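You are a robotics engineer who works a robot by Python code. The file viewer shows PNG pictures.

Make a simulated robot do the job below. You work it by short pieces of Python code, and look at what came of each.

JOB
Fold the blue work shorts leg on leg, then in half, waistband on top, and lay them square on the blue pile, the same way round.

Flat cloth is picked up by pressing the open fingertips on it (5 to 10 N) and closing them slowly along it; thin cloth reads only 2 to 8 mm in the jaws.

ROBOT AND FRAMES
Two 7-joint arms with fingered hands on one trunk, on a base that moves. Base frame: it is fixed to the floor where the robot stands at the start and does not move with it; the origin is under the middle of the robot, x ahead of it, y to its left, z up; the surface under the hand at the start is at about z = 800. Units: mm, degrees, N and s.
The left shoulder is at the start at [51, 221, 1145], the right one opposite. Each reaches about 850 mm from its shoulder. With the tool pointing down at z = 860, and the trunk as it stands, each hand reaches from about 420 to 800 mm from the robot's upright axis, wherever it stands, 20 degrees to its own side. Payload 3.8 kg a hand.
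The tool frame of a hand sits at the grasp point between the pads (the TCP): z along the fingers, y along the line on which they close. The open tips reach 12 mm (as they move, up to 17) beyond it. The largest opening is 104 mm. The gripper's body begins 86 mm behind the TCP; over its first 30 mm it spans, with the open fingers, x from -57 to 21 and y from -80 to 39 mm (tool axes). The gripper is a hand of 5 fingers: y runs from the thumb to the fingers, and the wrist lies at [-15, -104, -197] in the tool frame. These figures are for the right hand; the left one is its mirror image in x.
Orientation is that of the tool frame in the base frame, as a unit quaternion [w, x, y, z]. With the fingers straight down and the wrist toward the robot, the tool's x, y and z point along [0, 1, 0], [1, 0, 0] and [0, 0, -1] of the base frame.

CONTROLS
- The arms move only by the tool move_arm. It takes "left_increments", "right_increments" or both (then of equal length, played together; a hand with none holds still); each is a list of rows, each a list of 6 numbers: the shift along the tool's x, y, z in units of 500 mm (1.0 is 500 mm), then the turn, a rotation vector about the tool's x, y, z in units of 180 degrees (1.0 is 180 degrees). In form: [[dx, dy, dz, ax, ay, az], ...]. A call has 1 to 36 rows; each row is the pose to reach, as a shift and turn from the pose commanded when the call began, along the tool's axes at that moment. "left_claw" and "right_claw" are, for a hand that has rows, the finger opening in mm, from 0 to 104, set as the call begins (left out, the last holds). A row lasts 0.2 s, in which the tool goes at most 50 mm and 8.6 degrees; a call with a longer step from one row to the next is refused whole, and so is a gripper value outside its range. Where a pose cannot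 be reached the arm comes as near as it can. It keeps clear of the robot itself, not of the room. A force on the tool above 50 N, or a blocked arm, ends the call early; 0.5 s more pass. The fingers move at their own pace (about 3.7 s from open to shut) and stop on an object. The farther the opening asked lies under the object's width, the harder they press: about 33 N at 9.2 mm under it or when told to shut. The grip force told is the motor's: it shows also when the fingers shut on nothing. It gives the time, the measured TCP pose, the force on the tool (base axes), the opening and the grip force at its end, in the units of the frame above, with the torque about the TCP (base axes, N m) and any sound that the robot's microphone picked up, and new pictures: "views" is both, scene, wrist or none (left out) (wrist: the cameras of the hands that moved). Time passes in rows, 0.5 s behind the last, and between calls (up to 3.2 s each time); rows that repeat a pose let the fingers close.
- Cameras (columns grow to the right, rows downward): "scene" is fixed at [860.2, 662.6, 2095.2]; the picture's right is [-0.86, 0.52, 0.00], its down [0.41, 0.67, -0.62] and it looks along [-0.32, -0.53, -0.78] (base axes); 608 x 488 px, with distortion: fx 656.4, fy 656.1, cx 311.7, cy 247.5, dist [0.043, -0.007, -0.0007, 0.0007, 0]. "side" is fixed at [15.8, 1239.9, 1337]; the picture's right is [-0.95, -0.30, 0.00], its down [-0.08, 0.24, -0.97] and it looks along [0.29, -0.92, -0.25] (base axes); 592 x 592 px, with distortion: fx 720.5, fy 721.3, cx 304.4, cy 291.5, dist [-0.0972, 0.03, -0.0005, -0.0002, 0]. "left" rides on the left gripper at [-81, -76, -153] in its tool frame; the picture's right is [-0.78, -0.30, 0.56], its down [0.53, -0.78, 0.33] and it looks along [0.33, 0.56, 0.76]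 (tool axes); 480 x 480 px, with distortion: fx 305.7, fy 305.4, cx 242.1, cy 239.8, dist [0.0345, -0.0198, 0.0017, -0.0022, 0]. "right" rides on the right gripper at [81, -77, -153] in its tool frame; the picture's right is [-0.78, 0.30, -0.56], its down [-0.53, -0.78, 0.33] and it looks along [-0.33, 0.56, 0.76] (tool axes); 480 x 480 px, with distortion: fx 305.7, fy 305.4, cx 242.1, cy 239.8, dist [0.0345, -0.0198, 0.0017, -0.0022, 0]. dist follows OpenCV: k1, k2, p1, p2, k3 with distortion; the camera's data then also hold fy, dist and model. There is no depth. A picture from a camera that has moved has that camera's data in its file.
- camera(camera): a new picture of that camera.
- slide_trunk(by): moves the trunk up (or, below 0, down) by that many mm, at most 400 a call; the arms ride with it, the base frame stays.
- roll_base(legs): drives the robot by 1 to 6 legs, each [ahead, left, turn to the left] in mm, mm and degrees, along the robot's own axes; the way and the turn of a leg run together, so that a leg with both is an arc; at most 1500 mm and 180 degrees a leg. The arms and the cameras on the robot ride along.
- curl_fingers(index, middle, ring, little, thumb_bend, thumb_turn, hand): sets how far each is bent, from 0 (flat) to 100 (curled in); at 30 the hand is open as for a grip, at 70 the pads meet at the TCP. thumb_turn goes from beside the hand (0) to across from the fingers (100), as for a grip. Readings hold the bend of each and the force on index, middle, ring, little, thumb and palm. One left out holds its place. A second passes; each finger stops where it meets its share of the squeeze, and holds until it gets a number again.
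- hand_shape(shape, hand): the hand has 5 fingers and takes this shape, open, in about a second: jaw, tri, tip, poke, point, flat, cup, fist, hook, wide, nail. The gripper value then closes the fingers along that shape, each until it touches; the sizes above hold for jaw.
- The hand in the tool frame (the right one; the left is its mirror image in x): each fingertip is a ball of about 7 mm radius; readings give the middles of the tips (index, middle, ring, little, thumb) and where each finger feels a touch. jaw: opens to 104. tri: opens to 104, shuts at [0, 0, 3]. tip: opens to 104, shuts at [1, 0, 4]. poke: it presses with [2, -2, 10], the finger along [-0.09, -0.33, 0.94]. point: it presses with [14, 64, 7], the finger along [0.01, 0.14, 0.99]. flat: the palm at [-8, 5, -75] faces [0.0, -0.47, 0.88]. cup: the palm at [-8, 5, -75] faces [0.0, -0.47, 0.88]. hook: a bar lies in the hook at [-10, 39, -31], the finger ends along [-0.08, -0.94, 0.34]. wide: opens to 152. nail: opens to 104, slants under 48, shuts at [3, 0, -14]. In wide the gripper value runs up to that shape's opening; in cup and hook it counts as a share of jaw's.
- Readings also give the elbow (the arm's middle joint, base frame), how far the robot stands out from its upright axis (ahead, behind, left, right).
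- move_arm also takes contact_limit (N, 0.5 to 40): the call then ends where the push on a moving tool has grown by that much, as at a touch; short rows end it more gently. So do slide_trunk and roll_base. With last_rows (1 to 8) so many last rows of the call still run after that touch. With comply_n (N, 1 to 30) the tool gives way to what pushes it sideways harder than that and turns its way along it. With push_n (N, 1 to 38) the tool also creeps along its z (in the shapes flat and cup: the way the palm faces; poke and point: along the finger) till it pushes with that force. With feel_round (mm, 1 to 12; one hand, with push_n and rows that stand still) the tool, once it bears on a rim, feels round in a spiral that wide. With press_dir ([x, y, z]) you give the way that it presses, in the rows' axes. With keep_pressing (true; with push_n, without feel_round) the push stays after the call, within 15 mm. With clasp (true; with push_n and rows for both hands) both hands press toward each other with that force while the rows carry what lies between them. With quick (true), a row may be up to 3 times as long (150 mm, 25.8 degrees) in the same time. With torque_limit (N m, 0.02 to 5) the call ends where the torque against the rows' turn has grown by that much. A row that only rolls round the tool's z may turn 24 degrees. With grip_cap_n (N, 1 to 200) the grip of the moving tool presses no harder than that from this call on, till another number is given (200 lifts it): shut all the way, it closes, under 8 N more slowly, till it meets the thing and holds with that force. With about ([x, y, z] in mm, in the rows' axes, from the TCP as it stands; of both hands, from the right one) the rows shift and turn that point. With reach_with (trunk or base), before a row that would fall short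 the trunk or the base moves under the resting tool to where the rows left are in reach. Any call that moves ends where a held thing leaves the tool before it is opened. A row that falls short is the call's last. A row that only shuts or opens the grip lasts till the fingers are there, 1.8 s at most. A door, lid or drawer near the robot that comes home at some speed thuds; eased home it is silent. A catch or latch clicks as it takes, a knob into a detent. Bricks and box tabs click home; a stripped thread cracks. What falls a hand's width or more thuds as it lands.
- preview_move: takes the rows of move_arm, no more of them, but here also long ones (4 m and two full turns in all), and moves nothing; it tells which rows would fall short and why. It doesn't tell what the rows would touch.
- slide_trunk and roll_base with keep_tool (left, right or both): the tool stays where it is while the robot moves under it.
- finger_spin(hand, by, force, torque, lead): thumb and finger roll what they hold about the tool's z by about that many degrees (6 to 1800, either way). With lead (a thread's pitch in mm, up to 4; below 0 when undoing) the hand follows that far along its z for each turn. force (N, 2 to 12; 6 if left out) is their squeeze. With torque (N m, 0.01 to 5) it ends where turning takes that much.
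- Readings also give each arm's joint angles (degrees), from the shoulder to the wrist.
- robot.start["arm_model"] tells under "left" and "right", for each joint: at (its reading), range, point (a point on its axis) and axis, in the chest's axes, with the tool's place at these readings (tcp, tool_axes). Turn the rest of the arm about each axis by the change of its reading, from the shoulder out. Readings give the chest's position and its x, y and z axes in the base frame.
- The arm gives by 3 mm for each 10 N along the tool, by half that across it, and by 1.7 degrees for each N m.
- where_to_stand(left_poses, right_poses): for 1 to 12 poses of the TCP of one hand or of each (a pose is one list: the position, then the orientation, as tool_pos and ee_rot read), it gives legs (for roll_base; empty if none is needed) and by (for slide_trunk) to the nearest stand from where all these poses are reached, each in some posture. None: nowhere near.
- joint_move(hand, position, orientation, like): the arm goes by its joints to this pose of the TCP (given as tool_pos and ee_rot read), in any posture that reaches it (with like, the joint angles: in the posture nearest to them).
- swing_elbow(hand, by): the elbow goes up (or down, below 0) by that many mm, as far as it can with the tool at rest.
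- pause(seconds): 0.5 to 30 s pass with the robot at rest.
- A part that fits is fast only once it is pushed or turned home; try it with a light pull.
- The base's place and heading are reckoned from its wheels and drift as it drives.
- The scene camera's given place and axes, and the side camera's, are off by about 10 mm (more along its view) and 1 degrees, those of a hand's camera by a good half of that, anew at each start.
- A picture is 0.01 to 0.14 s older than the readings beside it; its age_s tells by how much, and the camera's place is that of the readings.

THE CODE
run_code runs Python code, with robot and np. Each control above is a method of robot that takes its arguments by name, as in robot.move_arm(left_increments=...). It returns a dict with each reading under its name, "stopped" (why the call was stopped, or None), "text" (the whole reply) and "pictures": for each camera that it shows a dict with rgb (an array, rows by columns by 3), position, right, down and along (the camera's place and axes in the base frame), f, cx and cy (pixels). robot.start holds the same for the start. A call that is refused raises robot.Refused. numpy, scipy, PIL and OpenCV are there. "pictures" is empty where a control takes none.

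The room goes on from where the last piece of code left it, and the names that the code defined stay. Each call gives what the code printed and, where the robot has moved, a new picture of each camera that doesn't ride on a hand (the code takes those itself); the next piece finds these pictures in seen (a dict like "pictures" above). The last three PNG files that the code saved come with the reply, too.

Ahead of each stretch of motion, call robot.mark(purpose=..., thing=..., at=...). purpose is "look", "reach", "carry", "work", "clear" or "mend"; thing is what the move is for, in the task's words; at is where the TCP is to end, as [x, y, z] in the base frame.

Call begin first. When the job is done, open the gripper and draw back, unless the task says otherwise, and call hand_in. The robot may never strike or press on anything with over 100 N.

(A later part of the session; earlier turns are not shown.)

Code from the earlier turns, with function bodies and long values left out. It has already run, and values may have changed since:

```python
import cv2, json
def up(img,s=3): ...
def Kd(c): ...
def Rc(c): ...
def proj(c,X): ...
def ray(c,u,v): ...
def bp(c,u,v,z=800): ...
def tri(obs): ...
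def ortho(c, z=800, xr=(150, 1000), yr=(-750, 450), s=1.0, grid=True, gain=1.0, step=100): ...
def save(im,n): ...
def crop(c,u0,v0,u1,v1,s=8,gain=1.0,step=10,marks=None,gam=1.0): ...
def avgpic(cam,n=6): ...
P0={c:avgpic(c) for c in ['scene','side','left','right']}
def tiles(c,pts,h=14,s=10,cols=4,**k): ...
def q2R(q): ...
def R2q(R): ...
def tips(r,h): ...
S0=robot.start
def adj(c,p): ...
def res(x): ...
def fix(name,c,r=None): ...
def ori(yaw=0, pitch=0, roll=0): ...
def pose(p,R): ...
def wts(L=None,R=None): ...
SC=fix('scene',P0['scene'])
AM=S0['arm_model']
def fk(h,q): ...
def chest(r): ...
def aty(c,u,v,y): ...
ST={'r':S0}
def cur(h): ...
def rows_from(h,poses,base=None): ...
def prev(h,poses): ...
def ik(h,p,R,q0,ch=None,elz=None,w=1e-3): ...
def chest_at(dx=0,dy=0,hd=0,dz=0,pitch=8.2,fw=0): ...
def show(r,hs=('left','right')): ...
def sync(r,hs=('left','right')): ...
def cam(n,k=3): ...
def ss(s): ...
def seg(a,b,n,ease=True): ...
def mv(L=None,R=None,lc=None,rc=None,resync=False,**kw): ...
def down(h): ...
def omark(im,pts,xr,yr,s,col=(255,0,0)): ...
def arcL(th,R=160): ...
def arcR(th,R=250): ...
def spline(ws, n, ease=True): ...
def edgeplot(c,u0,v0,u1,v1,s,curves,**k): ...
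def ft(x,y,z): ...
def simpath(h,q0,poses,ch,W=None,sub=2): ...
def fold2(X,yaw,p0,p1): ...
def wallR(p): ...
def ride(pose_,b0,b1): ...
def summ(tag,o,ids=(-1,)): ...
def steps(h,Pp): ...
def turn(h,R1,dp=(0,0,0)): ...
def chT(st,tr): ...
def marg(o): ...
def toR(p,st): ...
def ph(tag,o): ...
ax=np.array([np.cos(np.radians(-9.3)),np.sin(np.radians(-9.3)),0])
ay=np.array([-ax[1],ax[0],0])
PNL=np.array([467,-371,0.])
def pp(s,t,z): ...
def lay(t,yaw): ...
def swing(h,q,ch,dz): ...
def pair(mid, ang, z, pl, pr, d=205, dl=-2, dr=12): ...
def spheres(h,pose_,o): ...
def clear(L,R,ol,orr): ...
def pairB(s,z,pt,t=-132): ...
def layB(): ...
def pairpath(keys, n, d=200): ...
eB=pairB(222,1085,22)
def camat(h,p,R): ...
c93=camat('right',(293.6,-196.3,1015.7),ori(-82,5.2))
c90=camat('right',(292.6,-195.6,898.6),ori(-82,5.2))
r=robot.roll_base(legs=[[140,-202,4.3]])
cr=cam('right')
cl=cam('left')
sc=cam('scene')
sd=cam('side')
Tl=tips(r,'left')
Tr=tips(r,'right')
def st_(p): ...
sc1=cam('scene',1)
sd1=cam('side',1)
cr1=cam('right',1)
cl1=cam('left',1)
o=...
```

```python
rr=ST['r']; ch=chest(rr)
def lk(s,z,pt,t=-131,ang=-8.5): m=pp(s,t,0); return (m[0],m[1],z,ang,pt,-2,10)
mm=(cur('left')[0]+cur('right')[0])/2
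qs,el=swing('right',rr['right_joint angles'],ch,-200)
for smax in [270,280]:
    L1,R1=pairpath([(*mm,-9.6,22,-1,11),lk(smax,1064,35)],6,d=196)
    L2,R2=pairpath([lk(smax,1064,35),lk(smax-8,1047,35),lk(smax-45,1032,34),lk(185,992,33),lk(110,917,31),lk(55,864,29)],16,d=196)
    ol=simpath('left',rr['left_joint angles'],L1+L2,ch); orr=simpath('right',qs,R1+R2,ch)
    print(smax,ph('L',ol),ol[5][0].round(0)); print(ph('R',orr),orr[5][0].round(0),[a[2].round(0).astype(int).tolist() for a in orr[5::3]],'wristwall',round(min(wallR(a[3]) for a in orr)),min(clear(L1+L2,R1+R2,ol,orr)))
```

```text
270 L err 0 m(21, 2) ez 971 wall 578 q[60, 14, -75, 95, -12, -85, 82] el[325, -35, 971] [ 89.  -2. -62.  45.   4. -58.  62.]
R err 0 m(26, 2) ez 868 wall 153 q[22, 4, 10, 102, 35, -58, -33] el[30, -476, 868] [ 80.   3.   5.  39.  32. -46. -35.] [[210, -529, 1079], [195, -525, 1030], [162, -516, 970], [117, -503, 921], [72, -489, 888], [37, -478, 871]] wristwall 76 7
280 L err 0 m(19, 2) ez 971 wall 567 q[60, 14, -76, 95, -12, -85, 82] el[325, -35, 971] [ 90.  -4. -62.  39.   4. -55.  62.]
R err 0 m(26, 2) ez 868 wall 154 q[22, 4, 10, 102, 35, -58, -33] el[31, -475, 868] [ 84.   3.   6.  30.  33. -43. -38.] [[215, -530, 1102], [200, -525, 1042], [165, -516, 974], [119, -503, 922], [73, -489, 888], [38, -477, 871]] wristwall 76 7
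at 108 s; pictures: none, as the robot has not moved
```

```python
L1,R1=pairpath([(*mm,-9.6,22,-1,11),lk(277,1066,35)],7,d=196)
orr=simpath('right',rr['right_joint angles'],R1,ch); print(ph('R',orr),[round(wallR(a[2])) for a in orr])
t=robot.preview_move(left_increments=rows_from('left',L1),right_increments=rows_from('right',R1))['text']; print(t[:120])
if t.startswith('every'):
    robot.mark(purpose='carry',thing='folded blue work shorts',at=[float(v) for v in R1[-1][0].round(0)])
    r=mv(L1,R1); show(r); print(wallR(r['right_elbow']))
    qs,el=swing('right',r['right_joint angles'],chest(r),-200); print(qs.round(0),el.round(0))
    if not r['stopped'] and wallR(r['right_elbow'])>75:
        r=robot.swing_elbow(hand='right',by=-150); ST['r']=r; show(r); print(r['text'][-250:])
cr=cam('right',1); cl=cam('left',1); sc=cam('scene',1); sd=cam('side',1)
save(np.hstack([up(cl['rgb'],1.3),up(cr['rgb'],1.3)]),'a.png')
save(crop(sc,30,70,240,270,6,gain=1.3,gam=0.8),'c.png')
save(crop(sd,190,160,410,350,6,gain=1.3,gam=0.7),'b.png')
```

```text
R err 0 m(31, 4) ez 1151 wall 59 q[99, 22, -86, 33, 111, -23, -25] el[186, -588, 1151] [59, 63, 68, 74, 82, 91, 97]
every row is in reach
left fingertips at the last pose, as now bent (base frame): [[746.0, -457.0, 1071.0], [749.0, -440
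t 109.5 stopped None
left [733.6, -449.8, 1065.4] z [ 0.56 -0.11 -0.82] y [ 0.81 -0.15  0.57] F [-0.3, -2.0, -1.3] w 9.6 gf 33.0 ff [0.1, 0.0, 0.0, 0.0, 0.1, 0.1] q [92.1, -2.4, -67.9, 41.1, 8.5, -55.6, 64.4] el [351.1, -131.9, 1123.1]
right [705.0, -642.2, 1065.1] z [ 0.57  0.01 -0.82] y [0.82 0.02 0.57] F [0.0, 1.0, -1.2] w 18.0 gf 32.8 ff [0.0, 0.0, 0.0, 0.0, 0.0, 0.1] q [99.3, 22.3, -85.9, 33.7, 109.6, -23.0, -24.0] el [185.1, -588.8, 1150.8]
base [-27.9, -194.3, -18.9] chest [-18.7, -197.2, 1149.3] [0.9358, -0.3212, -0.1454] trunk [-222.0, 234.0]
95.75282000000004
[ 83.   5.  -0.  34.  37. -43. -35.] [ 211. -536. 1094.]
t 111.7 stopped None
left [733.8, -448.4, 1065.7] z [ 0.56 -0.11 -0.82] y [ 0.81 -0.15  0.57] F [-0.2, -1.1, -1.1] w 9.6 gf 32.9 ff [0.1, 0.0, 0.0, 0.0, 0.0, 0.0] q [92.2, -2.3, -67.8, 41.2, 8.7, -55.8, 64.1] el [351.9, -131.9, 1123.1]
right [704.9, -642.2, 1064.6] z [ 0.57  0.02 -0.82] y [0.82 0.02 0.57] F [-0.2, 0.0, -1.4] w 18.0 gf 33.1 ff [0.0, 0.0, 0.0, 0.0, 0.0, 0.1] q [83.2, 8.2, -10.7, 33.2, 45.1, -41.4, -32.2] el [205.9, -546.1, 1095.9]
base [-27.9, -194.3, -18.9] chest [-18.9, -196.9, 1149.0] [0.9358, -0.3213, -0.1454] trunk [-222.0, 234.0]
ft (down, up): [-222.0, 234.0]
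robot x, y, heading: [-27.9, -194.3, -18.9]
stands out: [880.0, 330.0, 350.0, 340.0]
chest position: [-18.9, -196.9, 1149.0]
chest axes: [[0.9358, -0.3213, -0.1454], [0.3247, 0.9458, -0.0001], [0.1375, -0.0471, 0.9894]]
at 112 s; pictures: scene, side, a.png, c.png, b.png
```

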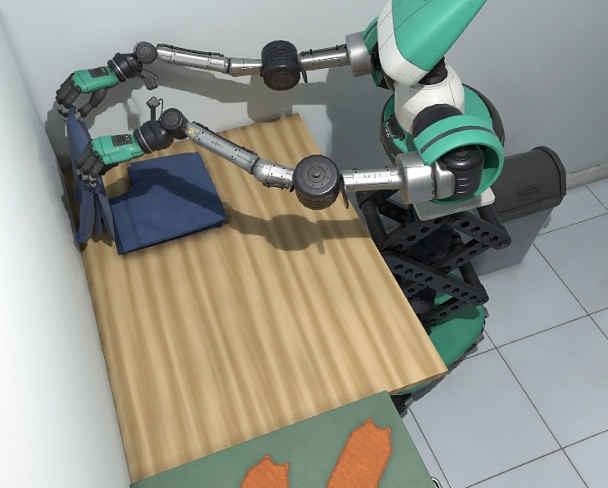

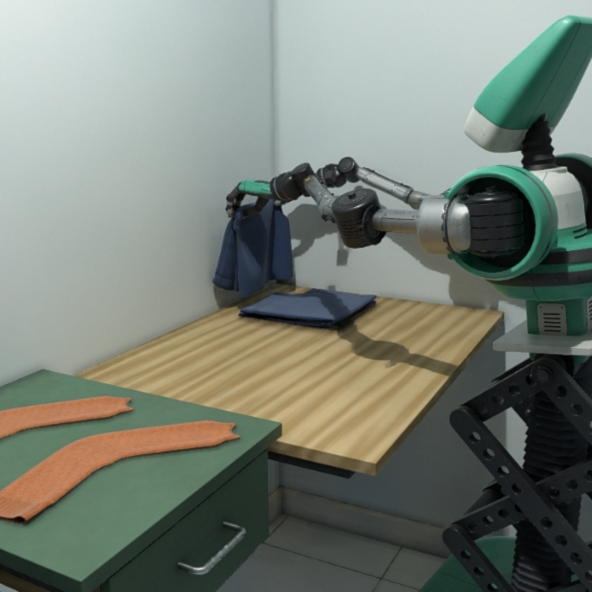

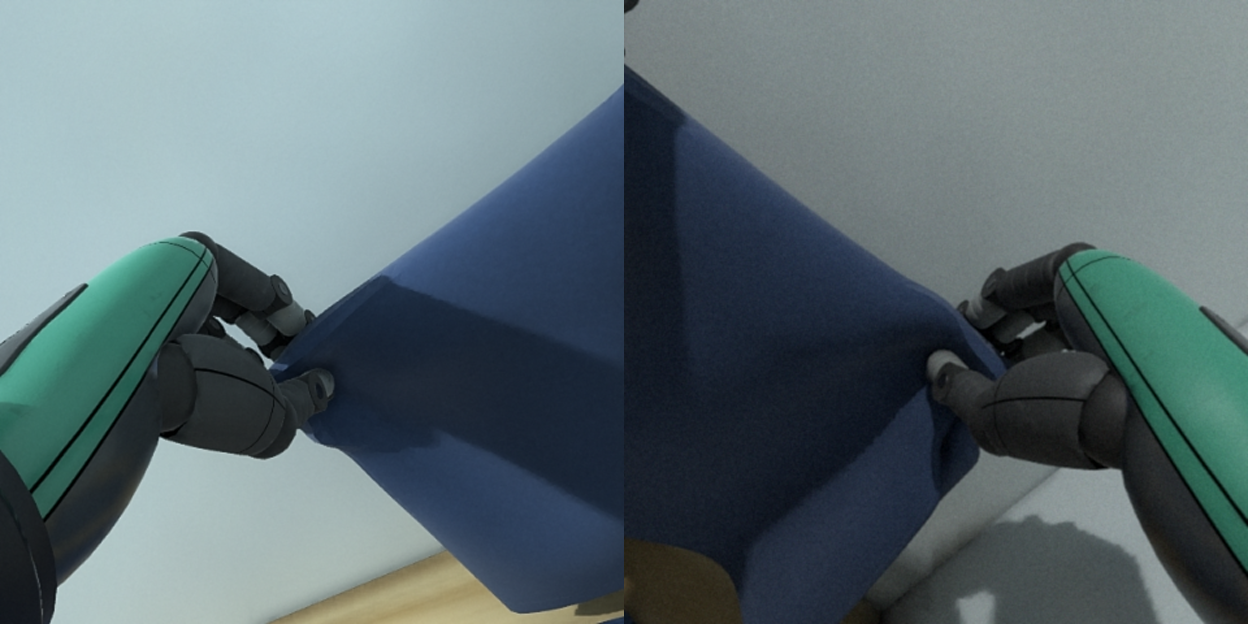

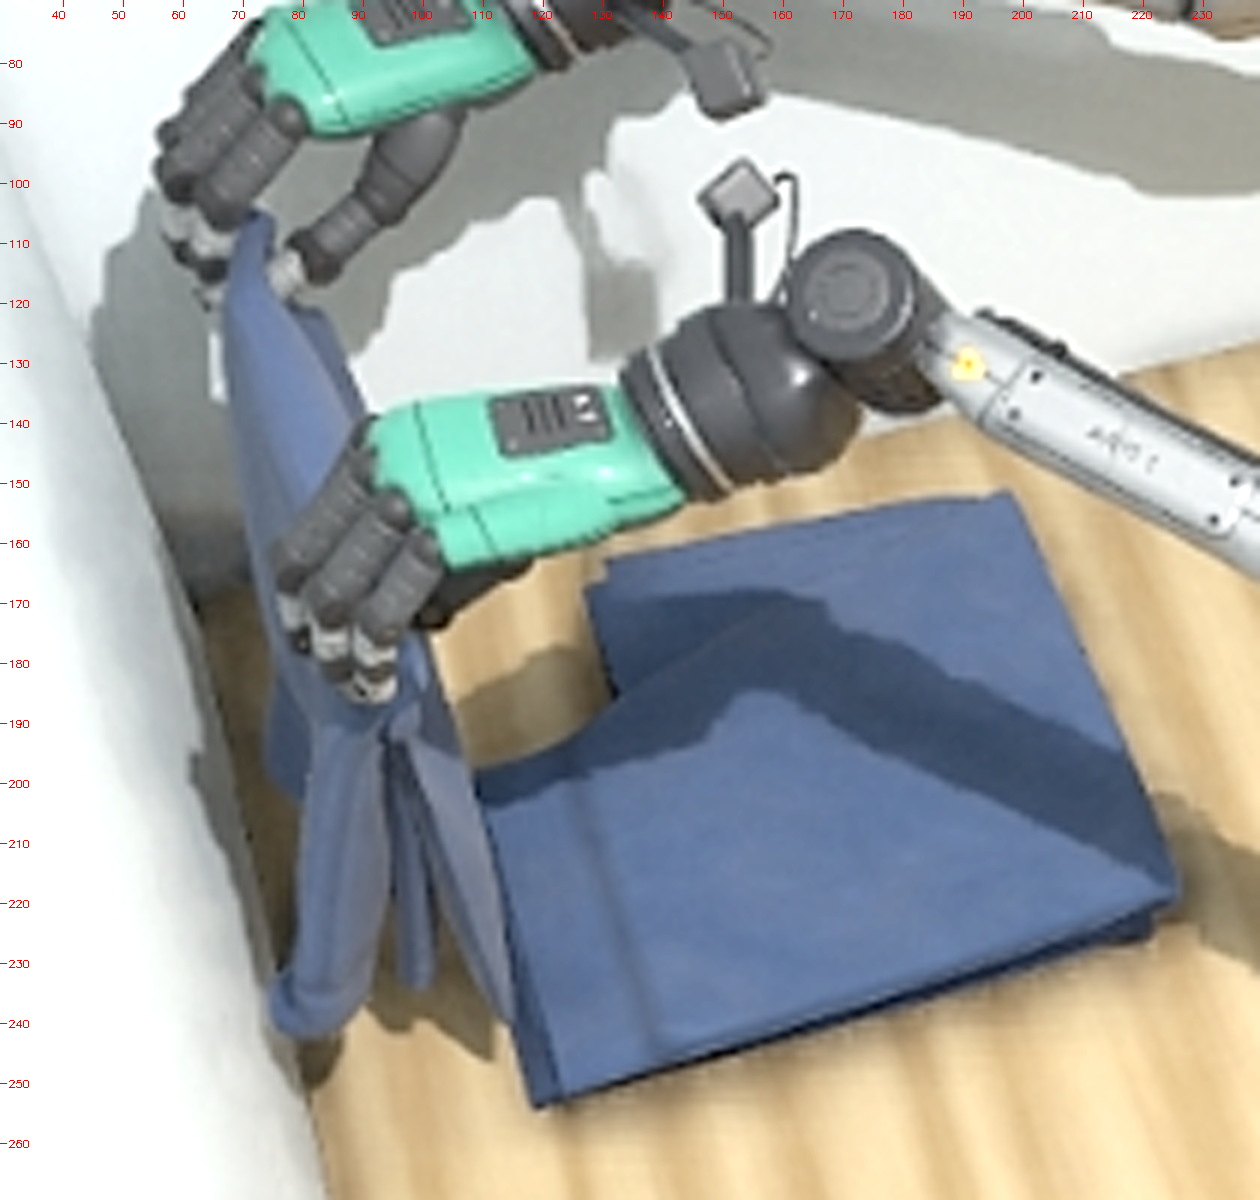

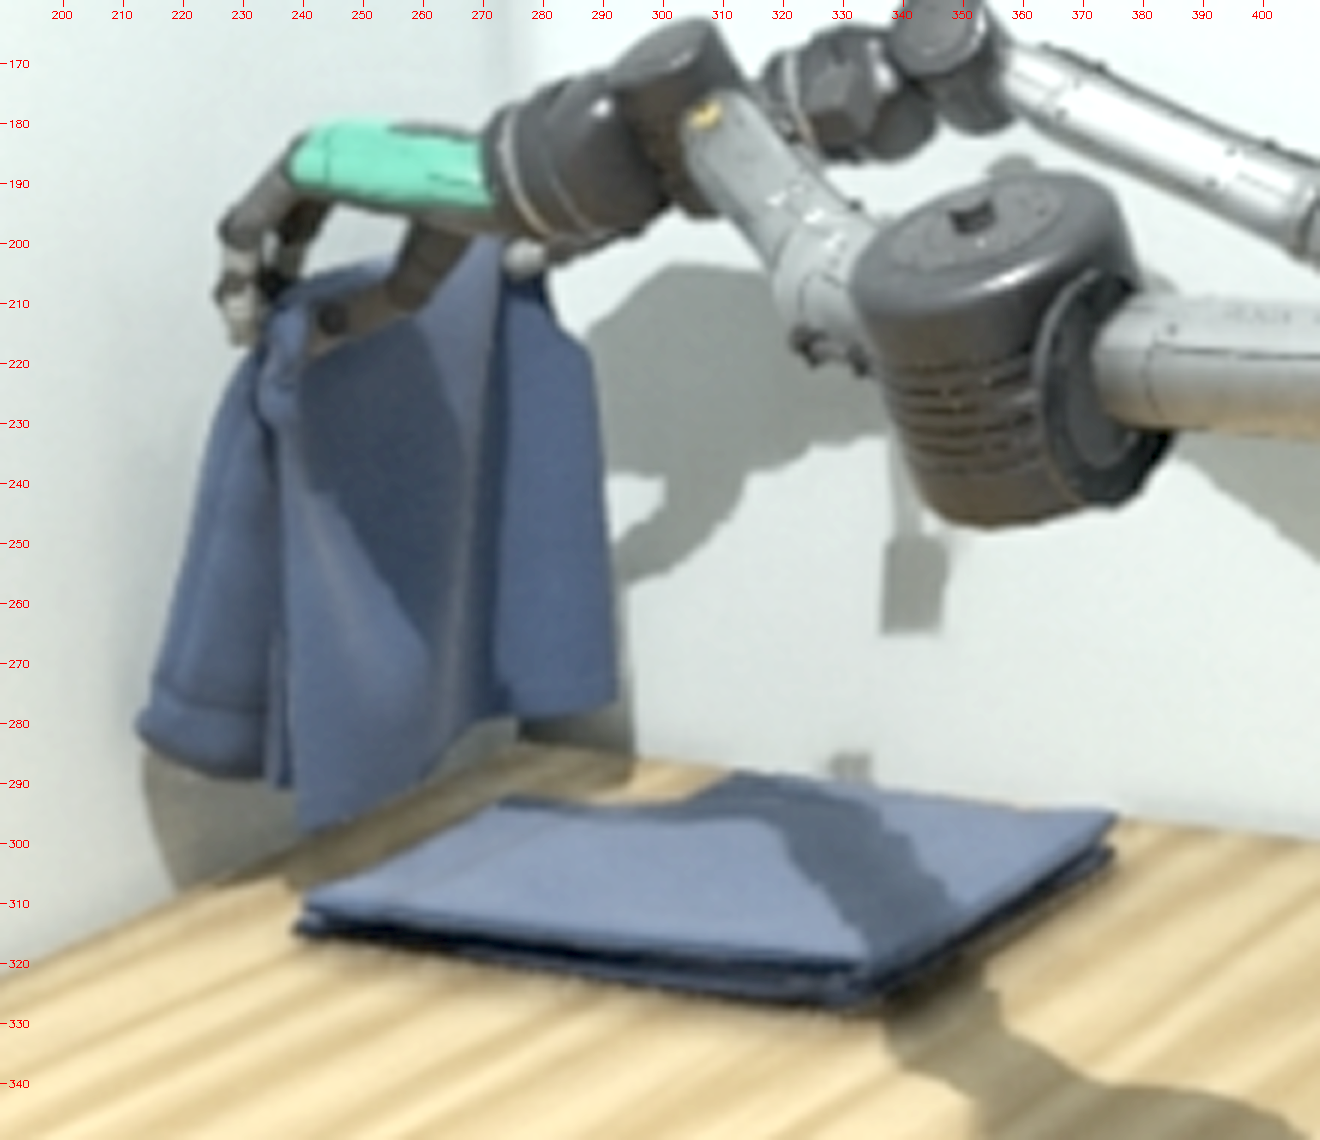

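```python
rr=ST['r']; ch=chest(rr)
L2,R2=pairpath([lk(277,1066,35),lk(274,1046,35),lk(258,1034,35),lk(222,1022,34),lk(185,991,33),lk(115,921,31),lk(68,876,30)],17,d=196)
ol=simpath('left',rr['left_joint angles'],L2,ch); orr=simpath('right',rr['right_joint angles'],R2,ch)
print(ph('L',ol)); print(ph('R',orr),[a[2].round(0).astype(int).tolist() for a in orr[4::3]],min(clear(L2,R2,ol,orr)))
t=robot.preview_move(left_increments=rows_from('left',L2),right_increments=rows_from('right',R2))['text']; print(t[:120])
if t.startswith('every') and min(wallR(a[2]) for a in orr)>90:
    robot.mark(purpose='carry',thing='folded blue work shorts, onto the blue pile',at=[float(v) for v in R2[-1][0].round(0)])
    r=mv(L2,R2); show(r); print(wallR(r['right_elbow']))
    cr=cam('right',1); cl=cam('left',1); sc=cam('scene',2); sd=cam('side',2)
    save(np.hstack([up(cl['rgb'],1.3),up(cr['rgb'],1.3)]),'a.png')
    save(ortho(sc,z=832,xr=(380,820),yr=(-780,-300),s=2.4,gain=1.3,step=50),'c.png')
    save(crop(sd,210,230,410,350,6,gain=1.3,gam=0.7),'b.png')
```

```text
L err 0 m(21, 2) ez 996 wall 576 q[67, 15, -80, 93, -7, -85, 85] el[341, -36, 996]
R err 0 m(31, 2) ez 890 wall 100 q[24, 22, -4, 100, 41, -48, -16] el[6, -555, 890] [[167, -560, 1011], [124, -565, 961], [77, -564, 924], [34, -559, 901], [6, -555, 890]] 9
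every row is in reach
left fingertips at the last pose, as now bent (base frame): [[541.0, -423.0, 880.0], [543.0, -407.
t 116.3 stopped None
left [527.7, -415.0, 876.2] z [ 0.49 -0.09 -0.87] y [ 0.85 -0.16  0.5 ] F [1.0, -0.1, -0.3] w 9.6 gf 33.4 ff [0.0, 0.0, 0.1, 0.0, 0.1, 0.1] q [67.1, 15.1, -80.5, 93.4, -6.7, -84.9, 85.2] el [341.9, -35.9, 998.2]
right [498.2, -608.3, 876.2] z [ 0.5   0.01 -0.86] y [0.86 0.02 0.5 ] F [0.2, -1.6, -0.4] w 18.0 gf 33.3 ff [0.0, 0.0, 0.1, 0.0, 0.0, 0.1] q [23.8, 25.0, -5.5, 100.2, 40.7, -46.1, -13.1] el [1.0, -565.2, 895.1]
base [-27.9, -194.3, -18.9] chest [-19.1, -197.1, 1149.1] [0.9358, -0.3212, -0.1451] trunk [-222.0, 234.0]
89.02827999999995
at 116 s; pictures: scene, side, a.png, c.png, b.png
```

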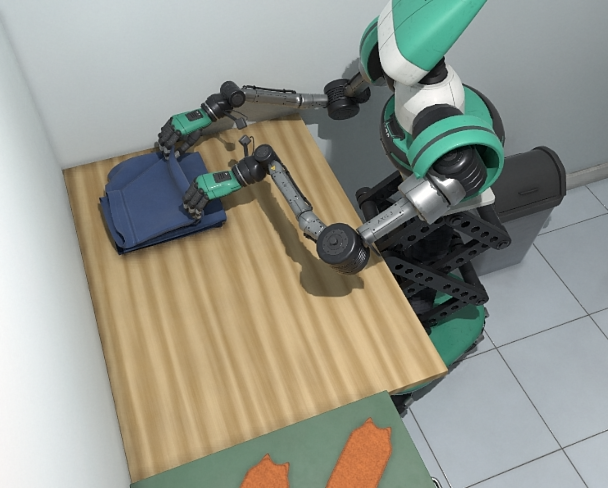

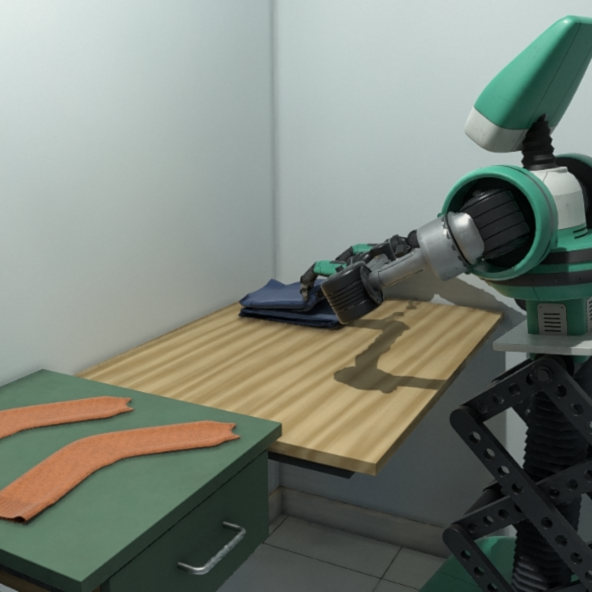

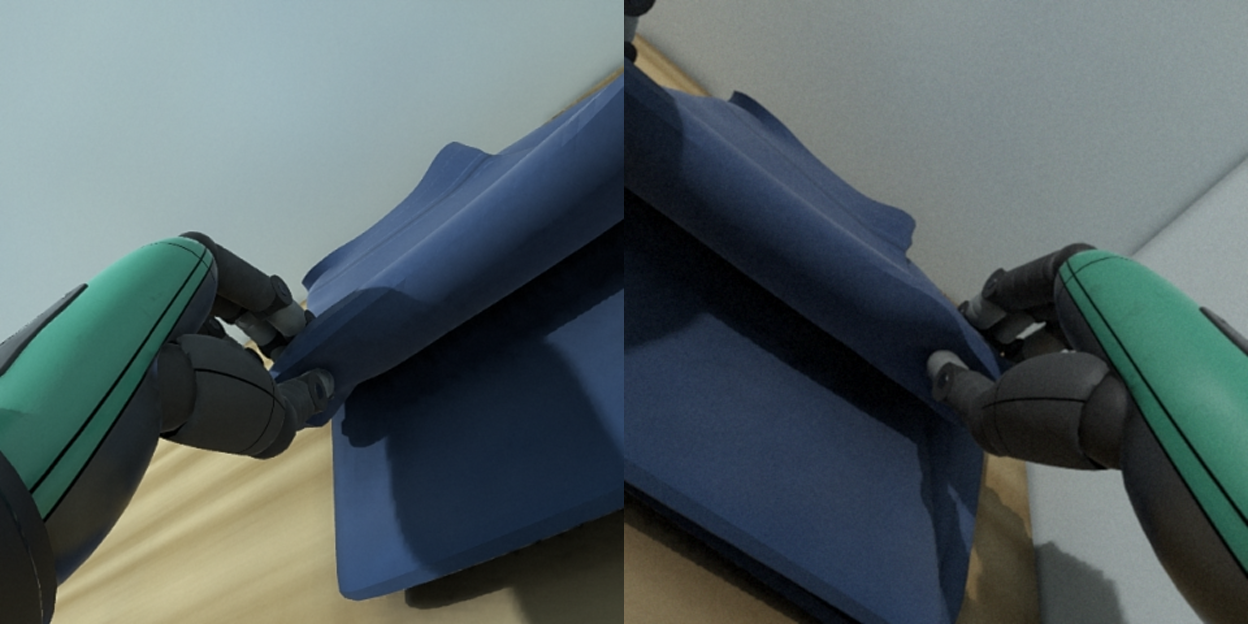

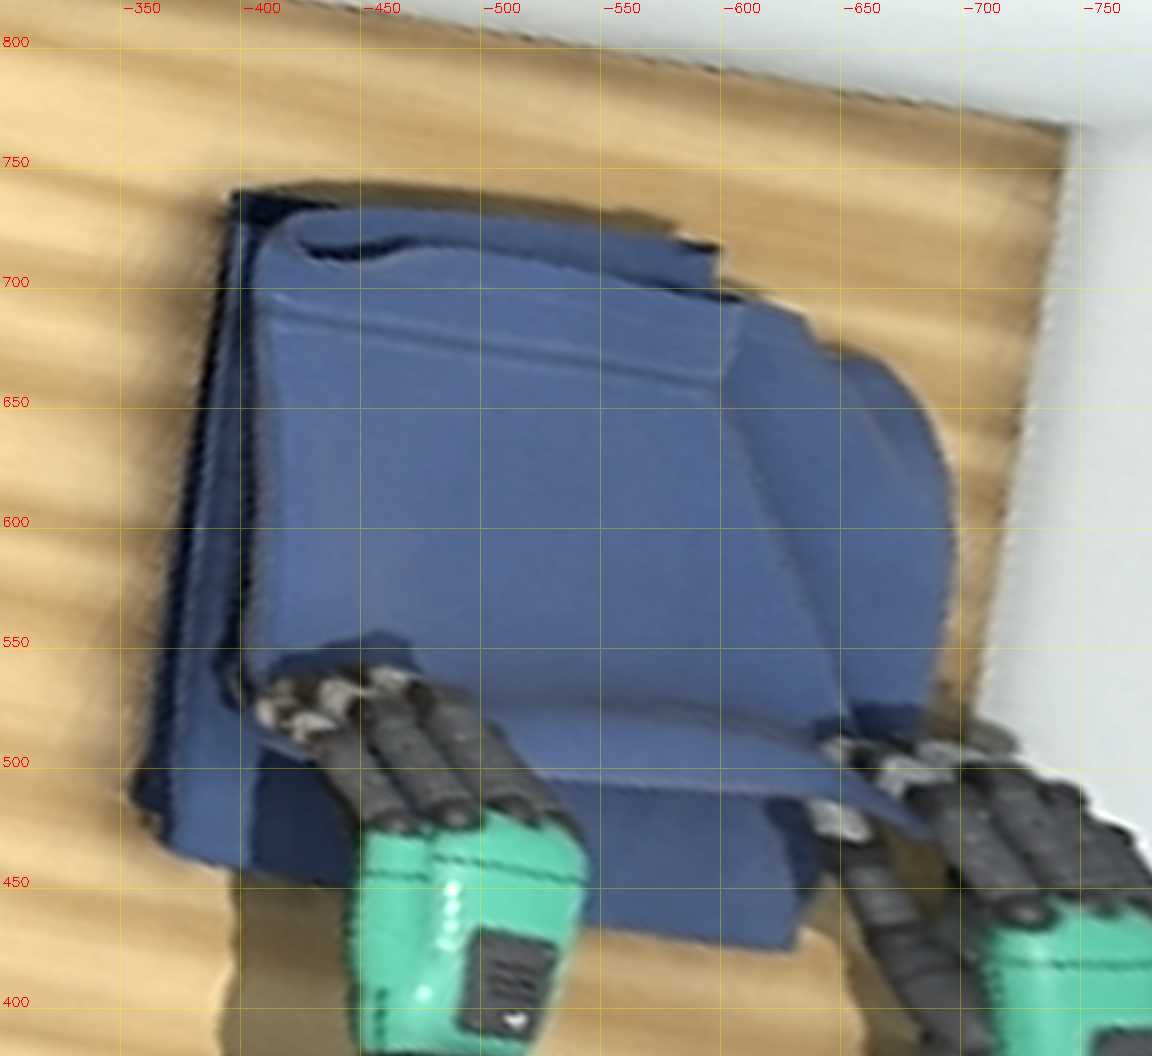

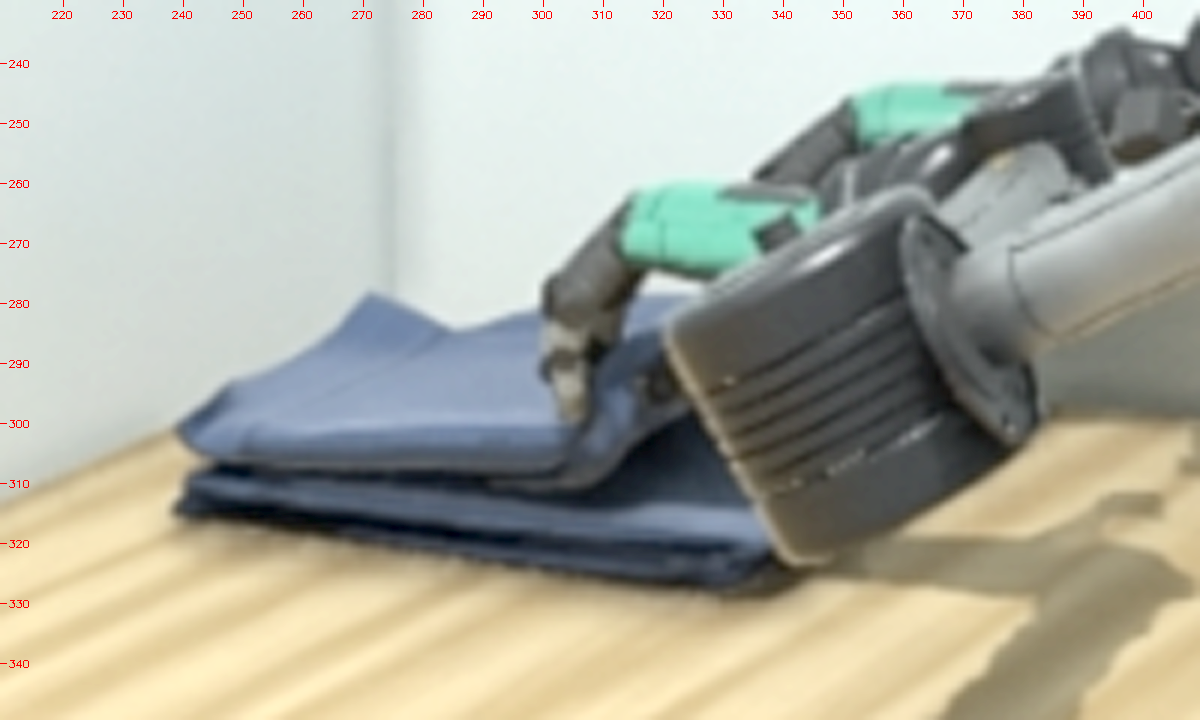

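```python
r=ST['r']; show(r)
print(tips(r,'left'), tips(r,'right'))
print(cur('left'),cur('right'))
```

```text
t 116.3 stopped None
left [527.7, -415.0, 876.2] z [ 0.49 -0.09 -0.87] y [ 0.85 -0.16  0.5 ] F [1.0, -0.1, -0.3] w 9.6 gf 33.4 ff [0.0, 0.0, 0.1, 0.0, 0.1, 0.1] q [67.1, 15.1, -80.5, 93.4, -6.7, -84.9, 85.2] el [341.9, -35.9, 998.2]
right [498.2, -608.3, 876.2] z [ 0.5   0.01 -0.86] y [0.86 0.02 0.5 ] F [0.2, -1.6, -0.4] w 18.0 gf 33.3 ff [0.0, 0.0, 0.1, 0.0, 0.0, 0.1] q [23.8, 25.0, -5.5, 100.2, 40.7, -46.1, -13.1] el [1.0, -565.2, 895.1]
base [-27.9, -194.3, -18.9] chest [-19.1, -197.1, 1149.1] [0.9358, -0.3212, -0.1451] trunk [-222.0, 234.0]
[[ 540.74748486 -423.88984236  879.91265962]
 [ 544.05164981 -406.405836    881.38303904]
 [ 542.32431163 -388.78305394  882.05672678]
 [ 538.74169236 -373.30020148  892.98266467]
 [ 525.65010734 -415.32091972  875.18267477]] [[ 523.84455863 -604.23521034  887.45762398]
 [ 519.41087614 -618.53614976  885.27689218]
 [ 518.04467289 -635.17000655  887.85725978]
 [ 514.21011782 -650.95732271  899.424318  ]
 [ 504.46933718 -600.86008975  883.64064156]]
(array([ 527.7, -415. ,  876.2]), array([[ 0.18537924,  0.85040372,  0.49239015],
       [ 0.98265647, -0.16275117, -0.08887245],
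       [ 0.00455961,  0.50032547, -0.8658254 ]])) (array([ 498.2, -608.3,  876.2]), array([[-2.19591873e-02,  8.64275673e-01,  5.02538909e-01],
       [ 9.99758866e-01,  1.90135525e-02,  1.09860973e-02],
       [-6.00333185e-05,  5.02658976e-01, -8.64484789e-01]]))
at 116 s; pictures: none, as the robot has not moved
```

```python
cs=cam('scene'); cd=cam('side'); cl=cam('left'); cr=cam('right')
o=ortho(cs,z=832,xr=(360,800),yr=(-760,-300),s=1.8,gain=1.5,step=50); save(o,'o1')
save(np.hstack([up(cl['rgb'],1.5) if False else cl['rgb'],cr['rgb']]),'hands')
save(crop(cd,200,280,460,420,4,1.4),'side')
```

```text
Traceback (most recent call last):
  File "code62", line 2, in <module>
    o=ortho(cs,z=832,xr=(360,800),yr=(-760,-300),s=1.8,gain=1.5,step=50); save(o,'o1')
                                                                          ~~~~^^^^^^^^
  File "code2", line 45, in save
    def save(im,n): Image.fromarray(im).save(n)
                    ~~~~~~~~~~~~~~~~~~~~~~~~^^^
ValueError: unknown file extension:
at 116 s; pictures: none, as the robot has not moved
```

```python
save(o,'o1.png')
save(cv2.resize(np.hstack([cl['rgb'],cr['rgb']]),None,fx=1.5,fy=1.5,interpolation=cv2.INTER_CUBIC),'hands.png')
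u=proj(cd,np.array([pp(130,-130,830)]))[0]; print(u)
save(crop(cd,int(u[0]-110),int(u[1]-70),int(u[0]+110),int(u[1]+40),5,1.4),'side.png')
```

```text
[309.89428816 300.2621848 ]
at 116 s; pictures: o1.png, hands.png, side.png
```

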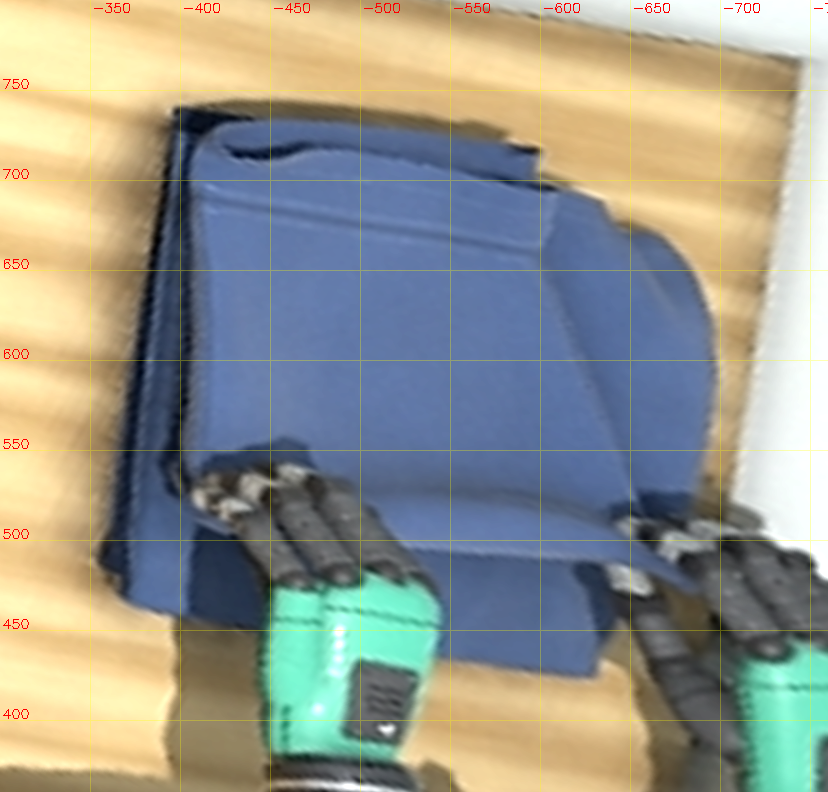

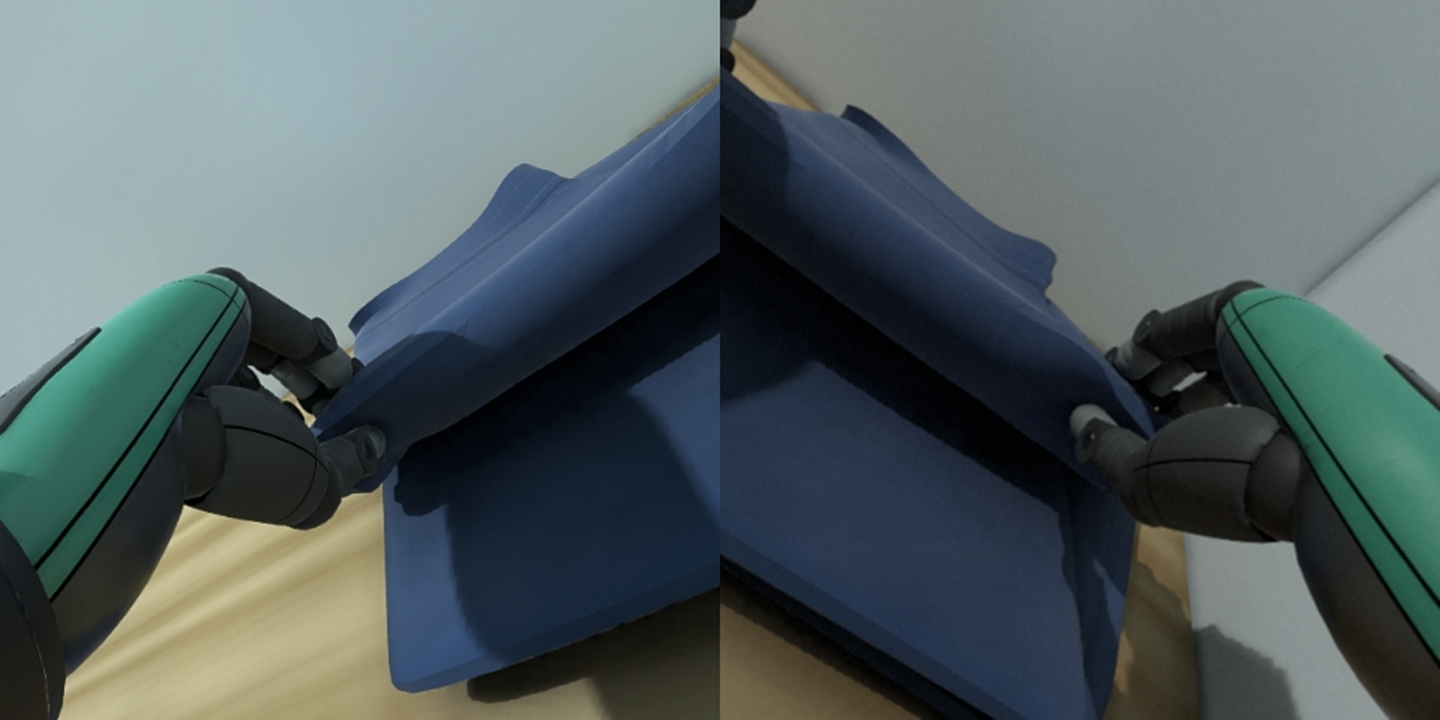

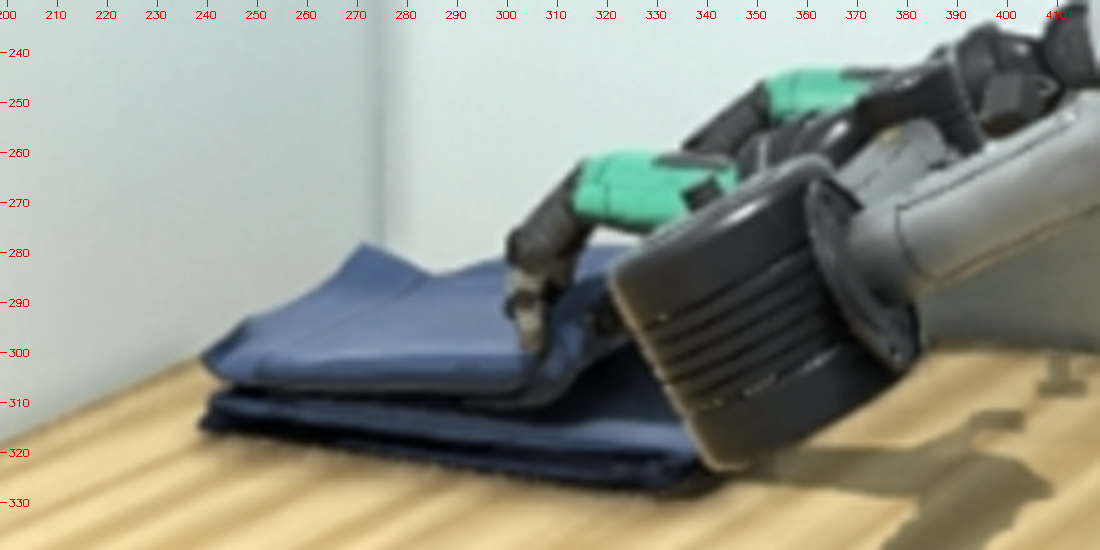

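```python
r=ST['r']
L,R=pairpath([lk(68,876,30),lk(46,862,30),lk(28,851,30)],6,d=196)
L2,R2=pairpath([lk(28,851,30),lk(5,853,27),lk(-25,868,22),lk(-40,930,15)],8,d=196)
for h,Pp in (('left',L+L2),('right',R+R2)):
    o=simpath(h,r[h+'_joints'] if h+'_joints' in r else None,Pp,chest(r)) if h+'_joints' in r else None
    if o is None: print([k for k in r.keys()]); break
    for (q,e,el,wr),p in zip(o,Pp): print(h,p[0].round(0),q.round(0),round(e,1),el.round(0),round(wallR(el)),wr.round(0),round(wallR(wr)))
```

```text
['stopped', 'text', 'time_s', 'left_tool_pos', 'left_ee_rot', 'left_wrist_force', 'left_ft_torque', 'left_grip_width', 'left_grip_force', 'left_shape', 'left_bend', 'left_finger forces', 'left_fingertips', 'left_joint angles', 'left_elbow', 'right_tool_pos', 'right_ee_rot', 'right_wrist_force', 'right_ft_torque', 'right_grip_width', 'right_grip_force', 'right_shape', 'right_bend', 'right_finger forces', 'right_fingertips', 'right_joint angles', 'right_elbow', "left joints allow a turn about the tool's z of", "right joints allow a turn about the tool's z of", 'trunk travel left (down, up)', 'robot x, y, heading', 'stands out', 'chest position', 'chest axes', 'pictures']
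at 116 s; pictures: none, as the robot has not moved
```

```python
for h,Pp in (('left',L+L2),('right',R+R2)):
    o=simpath(h,r[h+'_joint angles'],Pp,chest(r))
    for (q,e,el,wr),p in zip(o,Pp): print(h,p[0].round(0),q.round(0),round(e,1),el.round(0),round(wallR(el)),wr.round(0),round(wallR(wr)))
print(AM['left']['range'],AM['right']['range'])
```

```text
left [ 523. -414.  873.] [ 67.  15. -81.  94.  -7. -85.  86.] 0.0 [341. -35. 995.] 667 [ 340. -364.  992.] 342
left [ 516. -412.  869.] [ 66.  15. -81.  95.  -8. -86.  86.] 0.1 [339. -34. 992.] 668 [ 333. -363.  987.] 342
left [ 508. -411.  863.] [ 65.  16. -82.  96.  -9. -87.  87.] 0.1 [337. -33. 989.] 669 [ 325. -362.  982.] 342
left [ 499. -410.  858.] [ 64.  16. -83.  97.  -9. -88.  88.] 0.1 [335. -32. 986.] 670 [ 316. -360.  977.] 342
left [ 492. -409.  854.] [ 64.  16. -83.  98. -10. -89.  88.] 0.1 [334. -31. 983.] 670 [ 309. -359.  972.] 342
left [ 488. -408.  851.] [ 63.  16. -84.  98. -11. -89.  89.] 0.0 [332. -31. 981.] 670 [ 305. -359.  970.] 342
left [ 479. -406.  851.] [ 63.  16. -83. 100. -10. -90.  88.] 0.1 [332. -30. 980.] 671 [ 298. -357.  974.] 342
left [ 465. -404.  853.] [ 63.  16. -83. 102.  -8. -93.  87.] 0.0 [331. -30. 978.] 671 [ 288. -356.  981.] 342
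left [ 448. -401.  859.] [ 62.  16. -82. 105.  -6. -96.  86.] 0.1 [330. -30. 978.] 671 [ 277. -354.  995.] 342
left [ 435. -399.  870.] [ 63.  15. -80. 107.  -3. -99.  85.] 0.0 [331. -32. 979.] 669 [ 270. -353. 1014.] 342
left [ 428. -398.  884.] [  63.   15.  -78.  109.    1. -101.   83.] 0.0 [333. -35. 983.] 667 [ 270. -353. 1036.] 342
left [ 423. -397.  902.] [  64.   14.  -75.  110.    4. -103.   81.] 0.1 [336. -39. 988.] 663 [ 270. -354. 1059.] 342
left [ 421. -397.  918.] [  66.   13.  -73.  111.    7. -105.   79.] 0.0 [338. -43. 993.] 659 [ 272. -354. 1079.] 342
left [ 421. -397.  930.] [  66.   13.  -71.  111.    8. -107.   78.] 0.0 [340. -46. 998.] 656 [ 274. -354. 1094.] 342
right [ 494. -607.  873.] [ 23.  25.  -5. 101.  41. -46. -13.] 0.0 [  -3. -565.  894.] 88 [ 305. -627.  992.] 77
right [ 487. -606.  869.] [ 21.  26.  -5. 102.  41. -45. -13.] 0.1 [ -11. -564.  892.] 88 [ 298. -626.  987.] 77
right [ 479. -605.  863.] [ 19.  26.  -4. 103.  42. -45. -14.] 0.2 [ -20. -563.  890.] 87 [ 290. -625.  982.] 77
right [ 470. -604.  858.] [ 17.  26.  -4. 105.  42. -44. -14.] 0.2 [ -29. -562.  888.] 87 [ 282. -623.  977.] 77
right [ 463. -602.  854.] [ 15.  27.  -3. 106.  42. -44. -14.] 0.1 [ -37. -561.  887.] 87 [ 275. -622.  972.] 77
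right [ 459. -602.  851.] [ 14.  27.  -3. 106.  42. -43. -14.] 0.0 [ -42. -560.  886.] 87 [ 270. -622.  970.] 77
right [ 450. -600.  851.] [ 13.  27.  -2. 108.  42. -45. -13.] 0.1 [ -49. -561.  887.] 85 [ 263. -620.  974.] 78
right [ 436. -598.  853.] [ 11.  28.  -1. 111.  41. -48. -11.] 0.0 [ -57. -562.  888.] 82 [ 254. -618.  981.] 78
right [ 419. -595.  859.] [ 10.  29.   0. 115.  41. -52.  -9.] 0.0 [ -66. -566.  890.] 77 [ 242. -615.  995.] 80
right [ 406. -593.  870.] [ 10.  31.   1. 118.  40. -57.  -6.] 0.1 [ -68. -572.  894.] 71 [ 236. -612. 1014.] 81
right [ 399. -592.  884.] [ 12.  32.   1. 120.  41. -63.  -4.] 0.1 [ -62. -580.  898.] 64 [ 235. -611. 1036.] 82
right [ 394. -591.  902.] [ 14.  33.   1. 121.  42. -68.  -2.] 0.1 [ -54. -589.  904.] 57 [ 236. -610. 1059.] 83
right [ 392. -591.  918.] [ 17.  34.   1. 122.  42. -72.  -0.] 0.0 [ -44. -596.  910.] 51 [ 238. -610. 1079.] 84
right [ 392. -591.  930.] [ 20.  35.   1. 122.  43. -75.   1.] 0.0 [ -36. -601.  914.] 47 [ 240. -610. 1093.] 84
[[-66.0, 170.0], [-23.0, 147.0], [-147.0, 147.0], [2.0, 144.0], [-164.0, 164.0], [-115.0, 115.0], [-172.0, 172.0]] [[-66.0, 170.0], [-23.0, 147.0], [-147.0, 147.0], [2.0, 144.0], [-164.0, 164.0], [-115.0, 115.0], [-172.0, 172.0]]
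at 116 s; pictures: none, as the robot has not moved
```

```python
robot.mark(purpose='carry',thing='folded blue work shorts onto the blue pile',at=[float(v) for v in R[-1][0]])
r=mv(L,R); show(r)
cs=cam('scene'); cd=cam('side'); cl=cam('left'); cr=cam('right')
o=ortho(cs,z=832,xr=(360,800),yr=(-760,-300),s=1.8,gain=1.5,step=50); save(o,'o1.png')
save(cv2.resize(np.hstack([cl['rgb'],cr['rgb']]),None,fx=1.5,fy=1.5,interpolation=cv2.INTER_CUBIC),'hands.png')
save(crop(cd,200,230,420,340,5,1.4),'side.png')
```

```text
t 117.9 stopped None
left [488.2, -408.4, 852.1] z [ 0.5  -0.09 -0.86] y [ 0.85 -0.16  0.5 ] F [2.5, -0.6, 2.5] w 9.6 gf 32.8 ff [0.0, 0.0, 0.0, 0.1, 0.1, 0.1] q [62.9, 15.4, -83.0, 97.9, -11.2, -89.0, 87.8] el [331.0, -30.9, 979.0]
right [458.9, -601.6, 852.0] z [ 0.5   0.01 -0.86] y [0.86 0.02 0.5 ] F [0.6, -1.5, 0.4] w 18.0 gf 32.6 ff [0.1, 0.1, 0.0, 0.0, 0.1, 0.1] q [14.2, 26.2, -2.6, 106.5, 41.6, -43.4, -13.9] el [-42.0, -557.9, 886.0]
base [-27.9, -194.3, -18.9] chest [-19.3, -196.7, 1149.6] [0.9359, -0.3212, -0.1443] trunk [-222.0, 234.0]
at 118 s; pictures: scene, side, o1.png, hands.png, side.png
```

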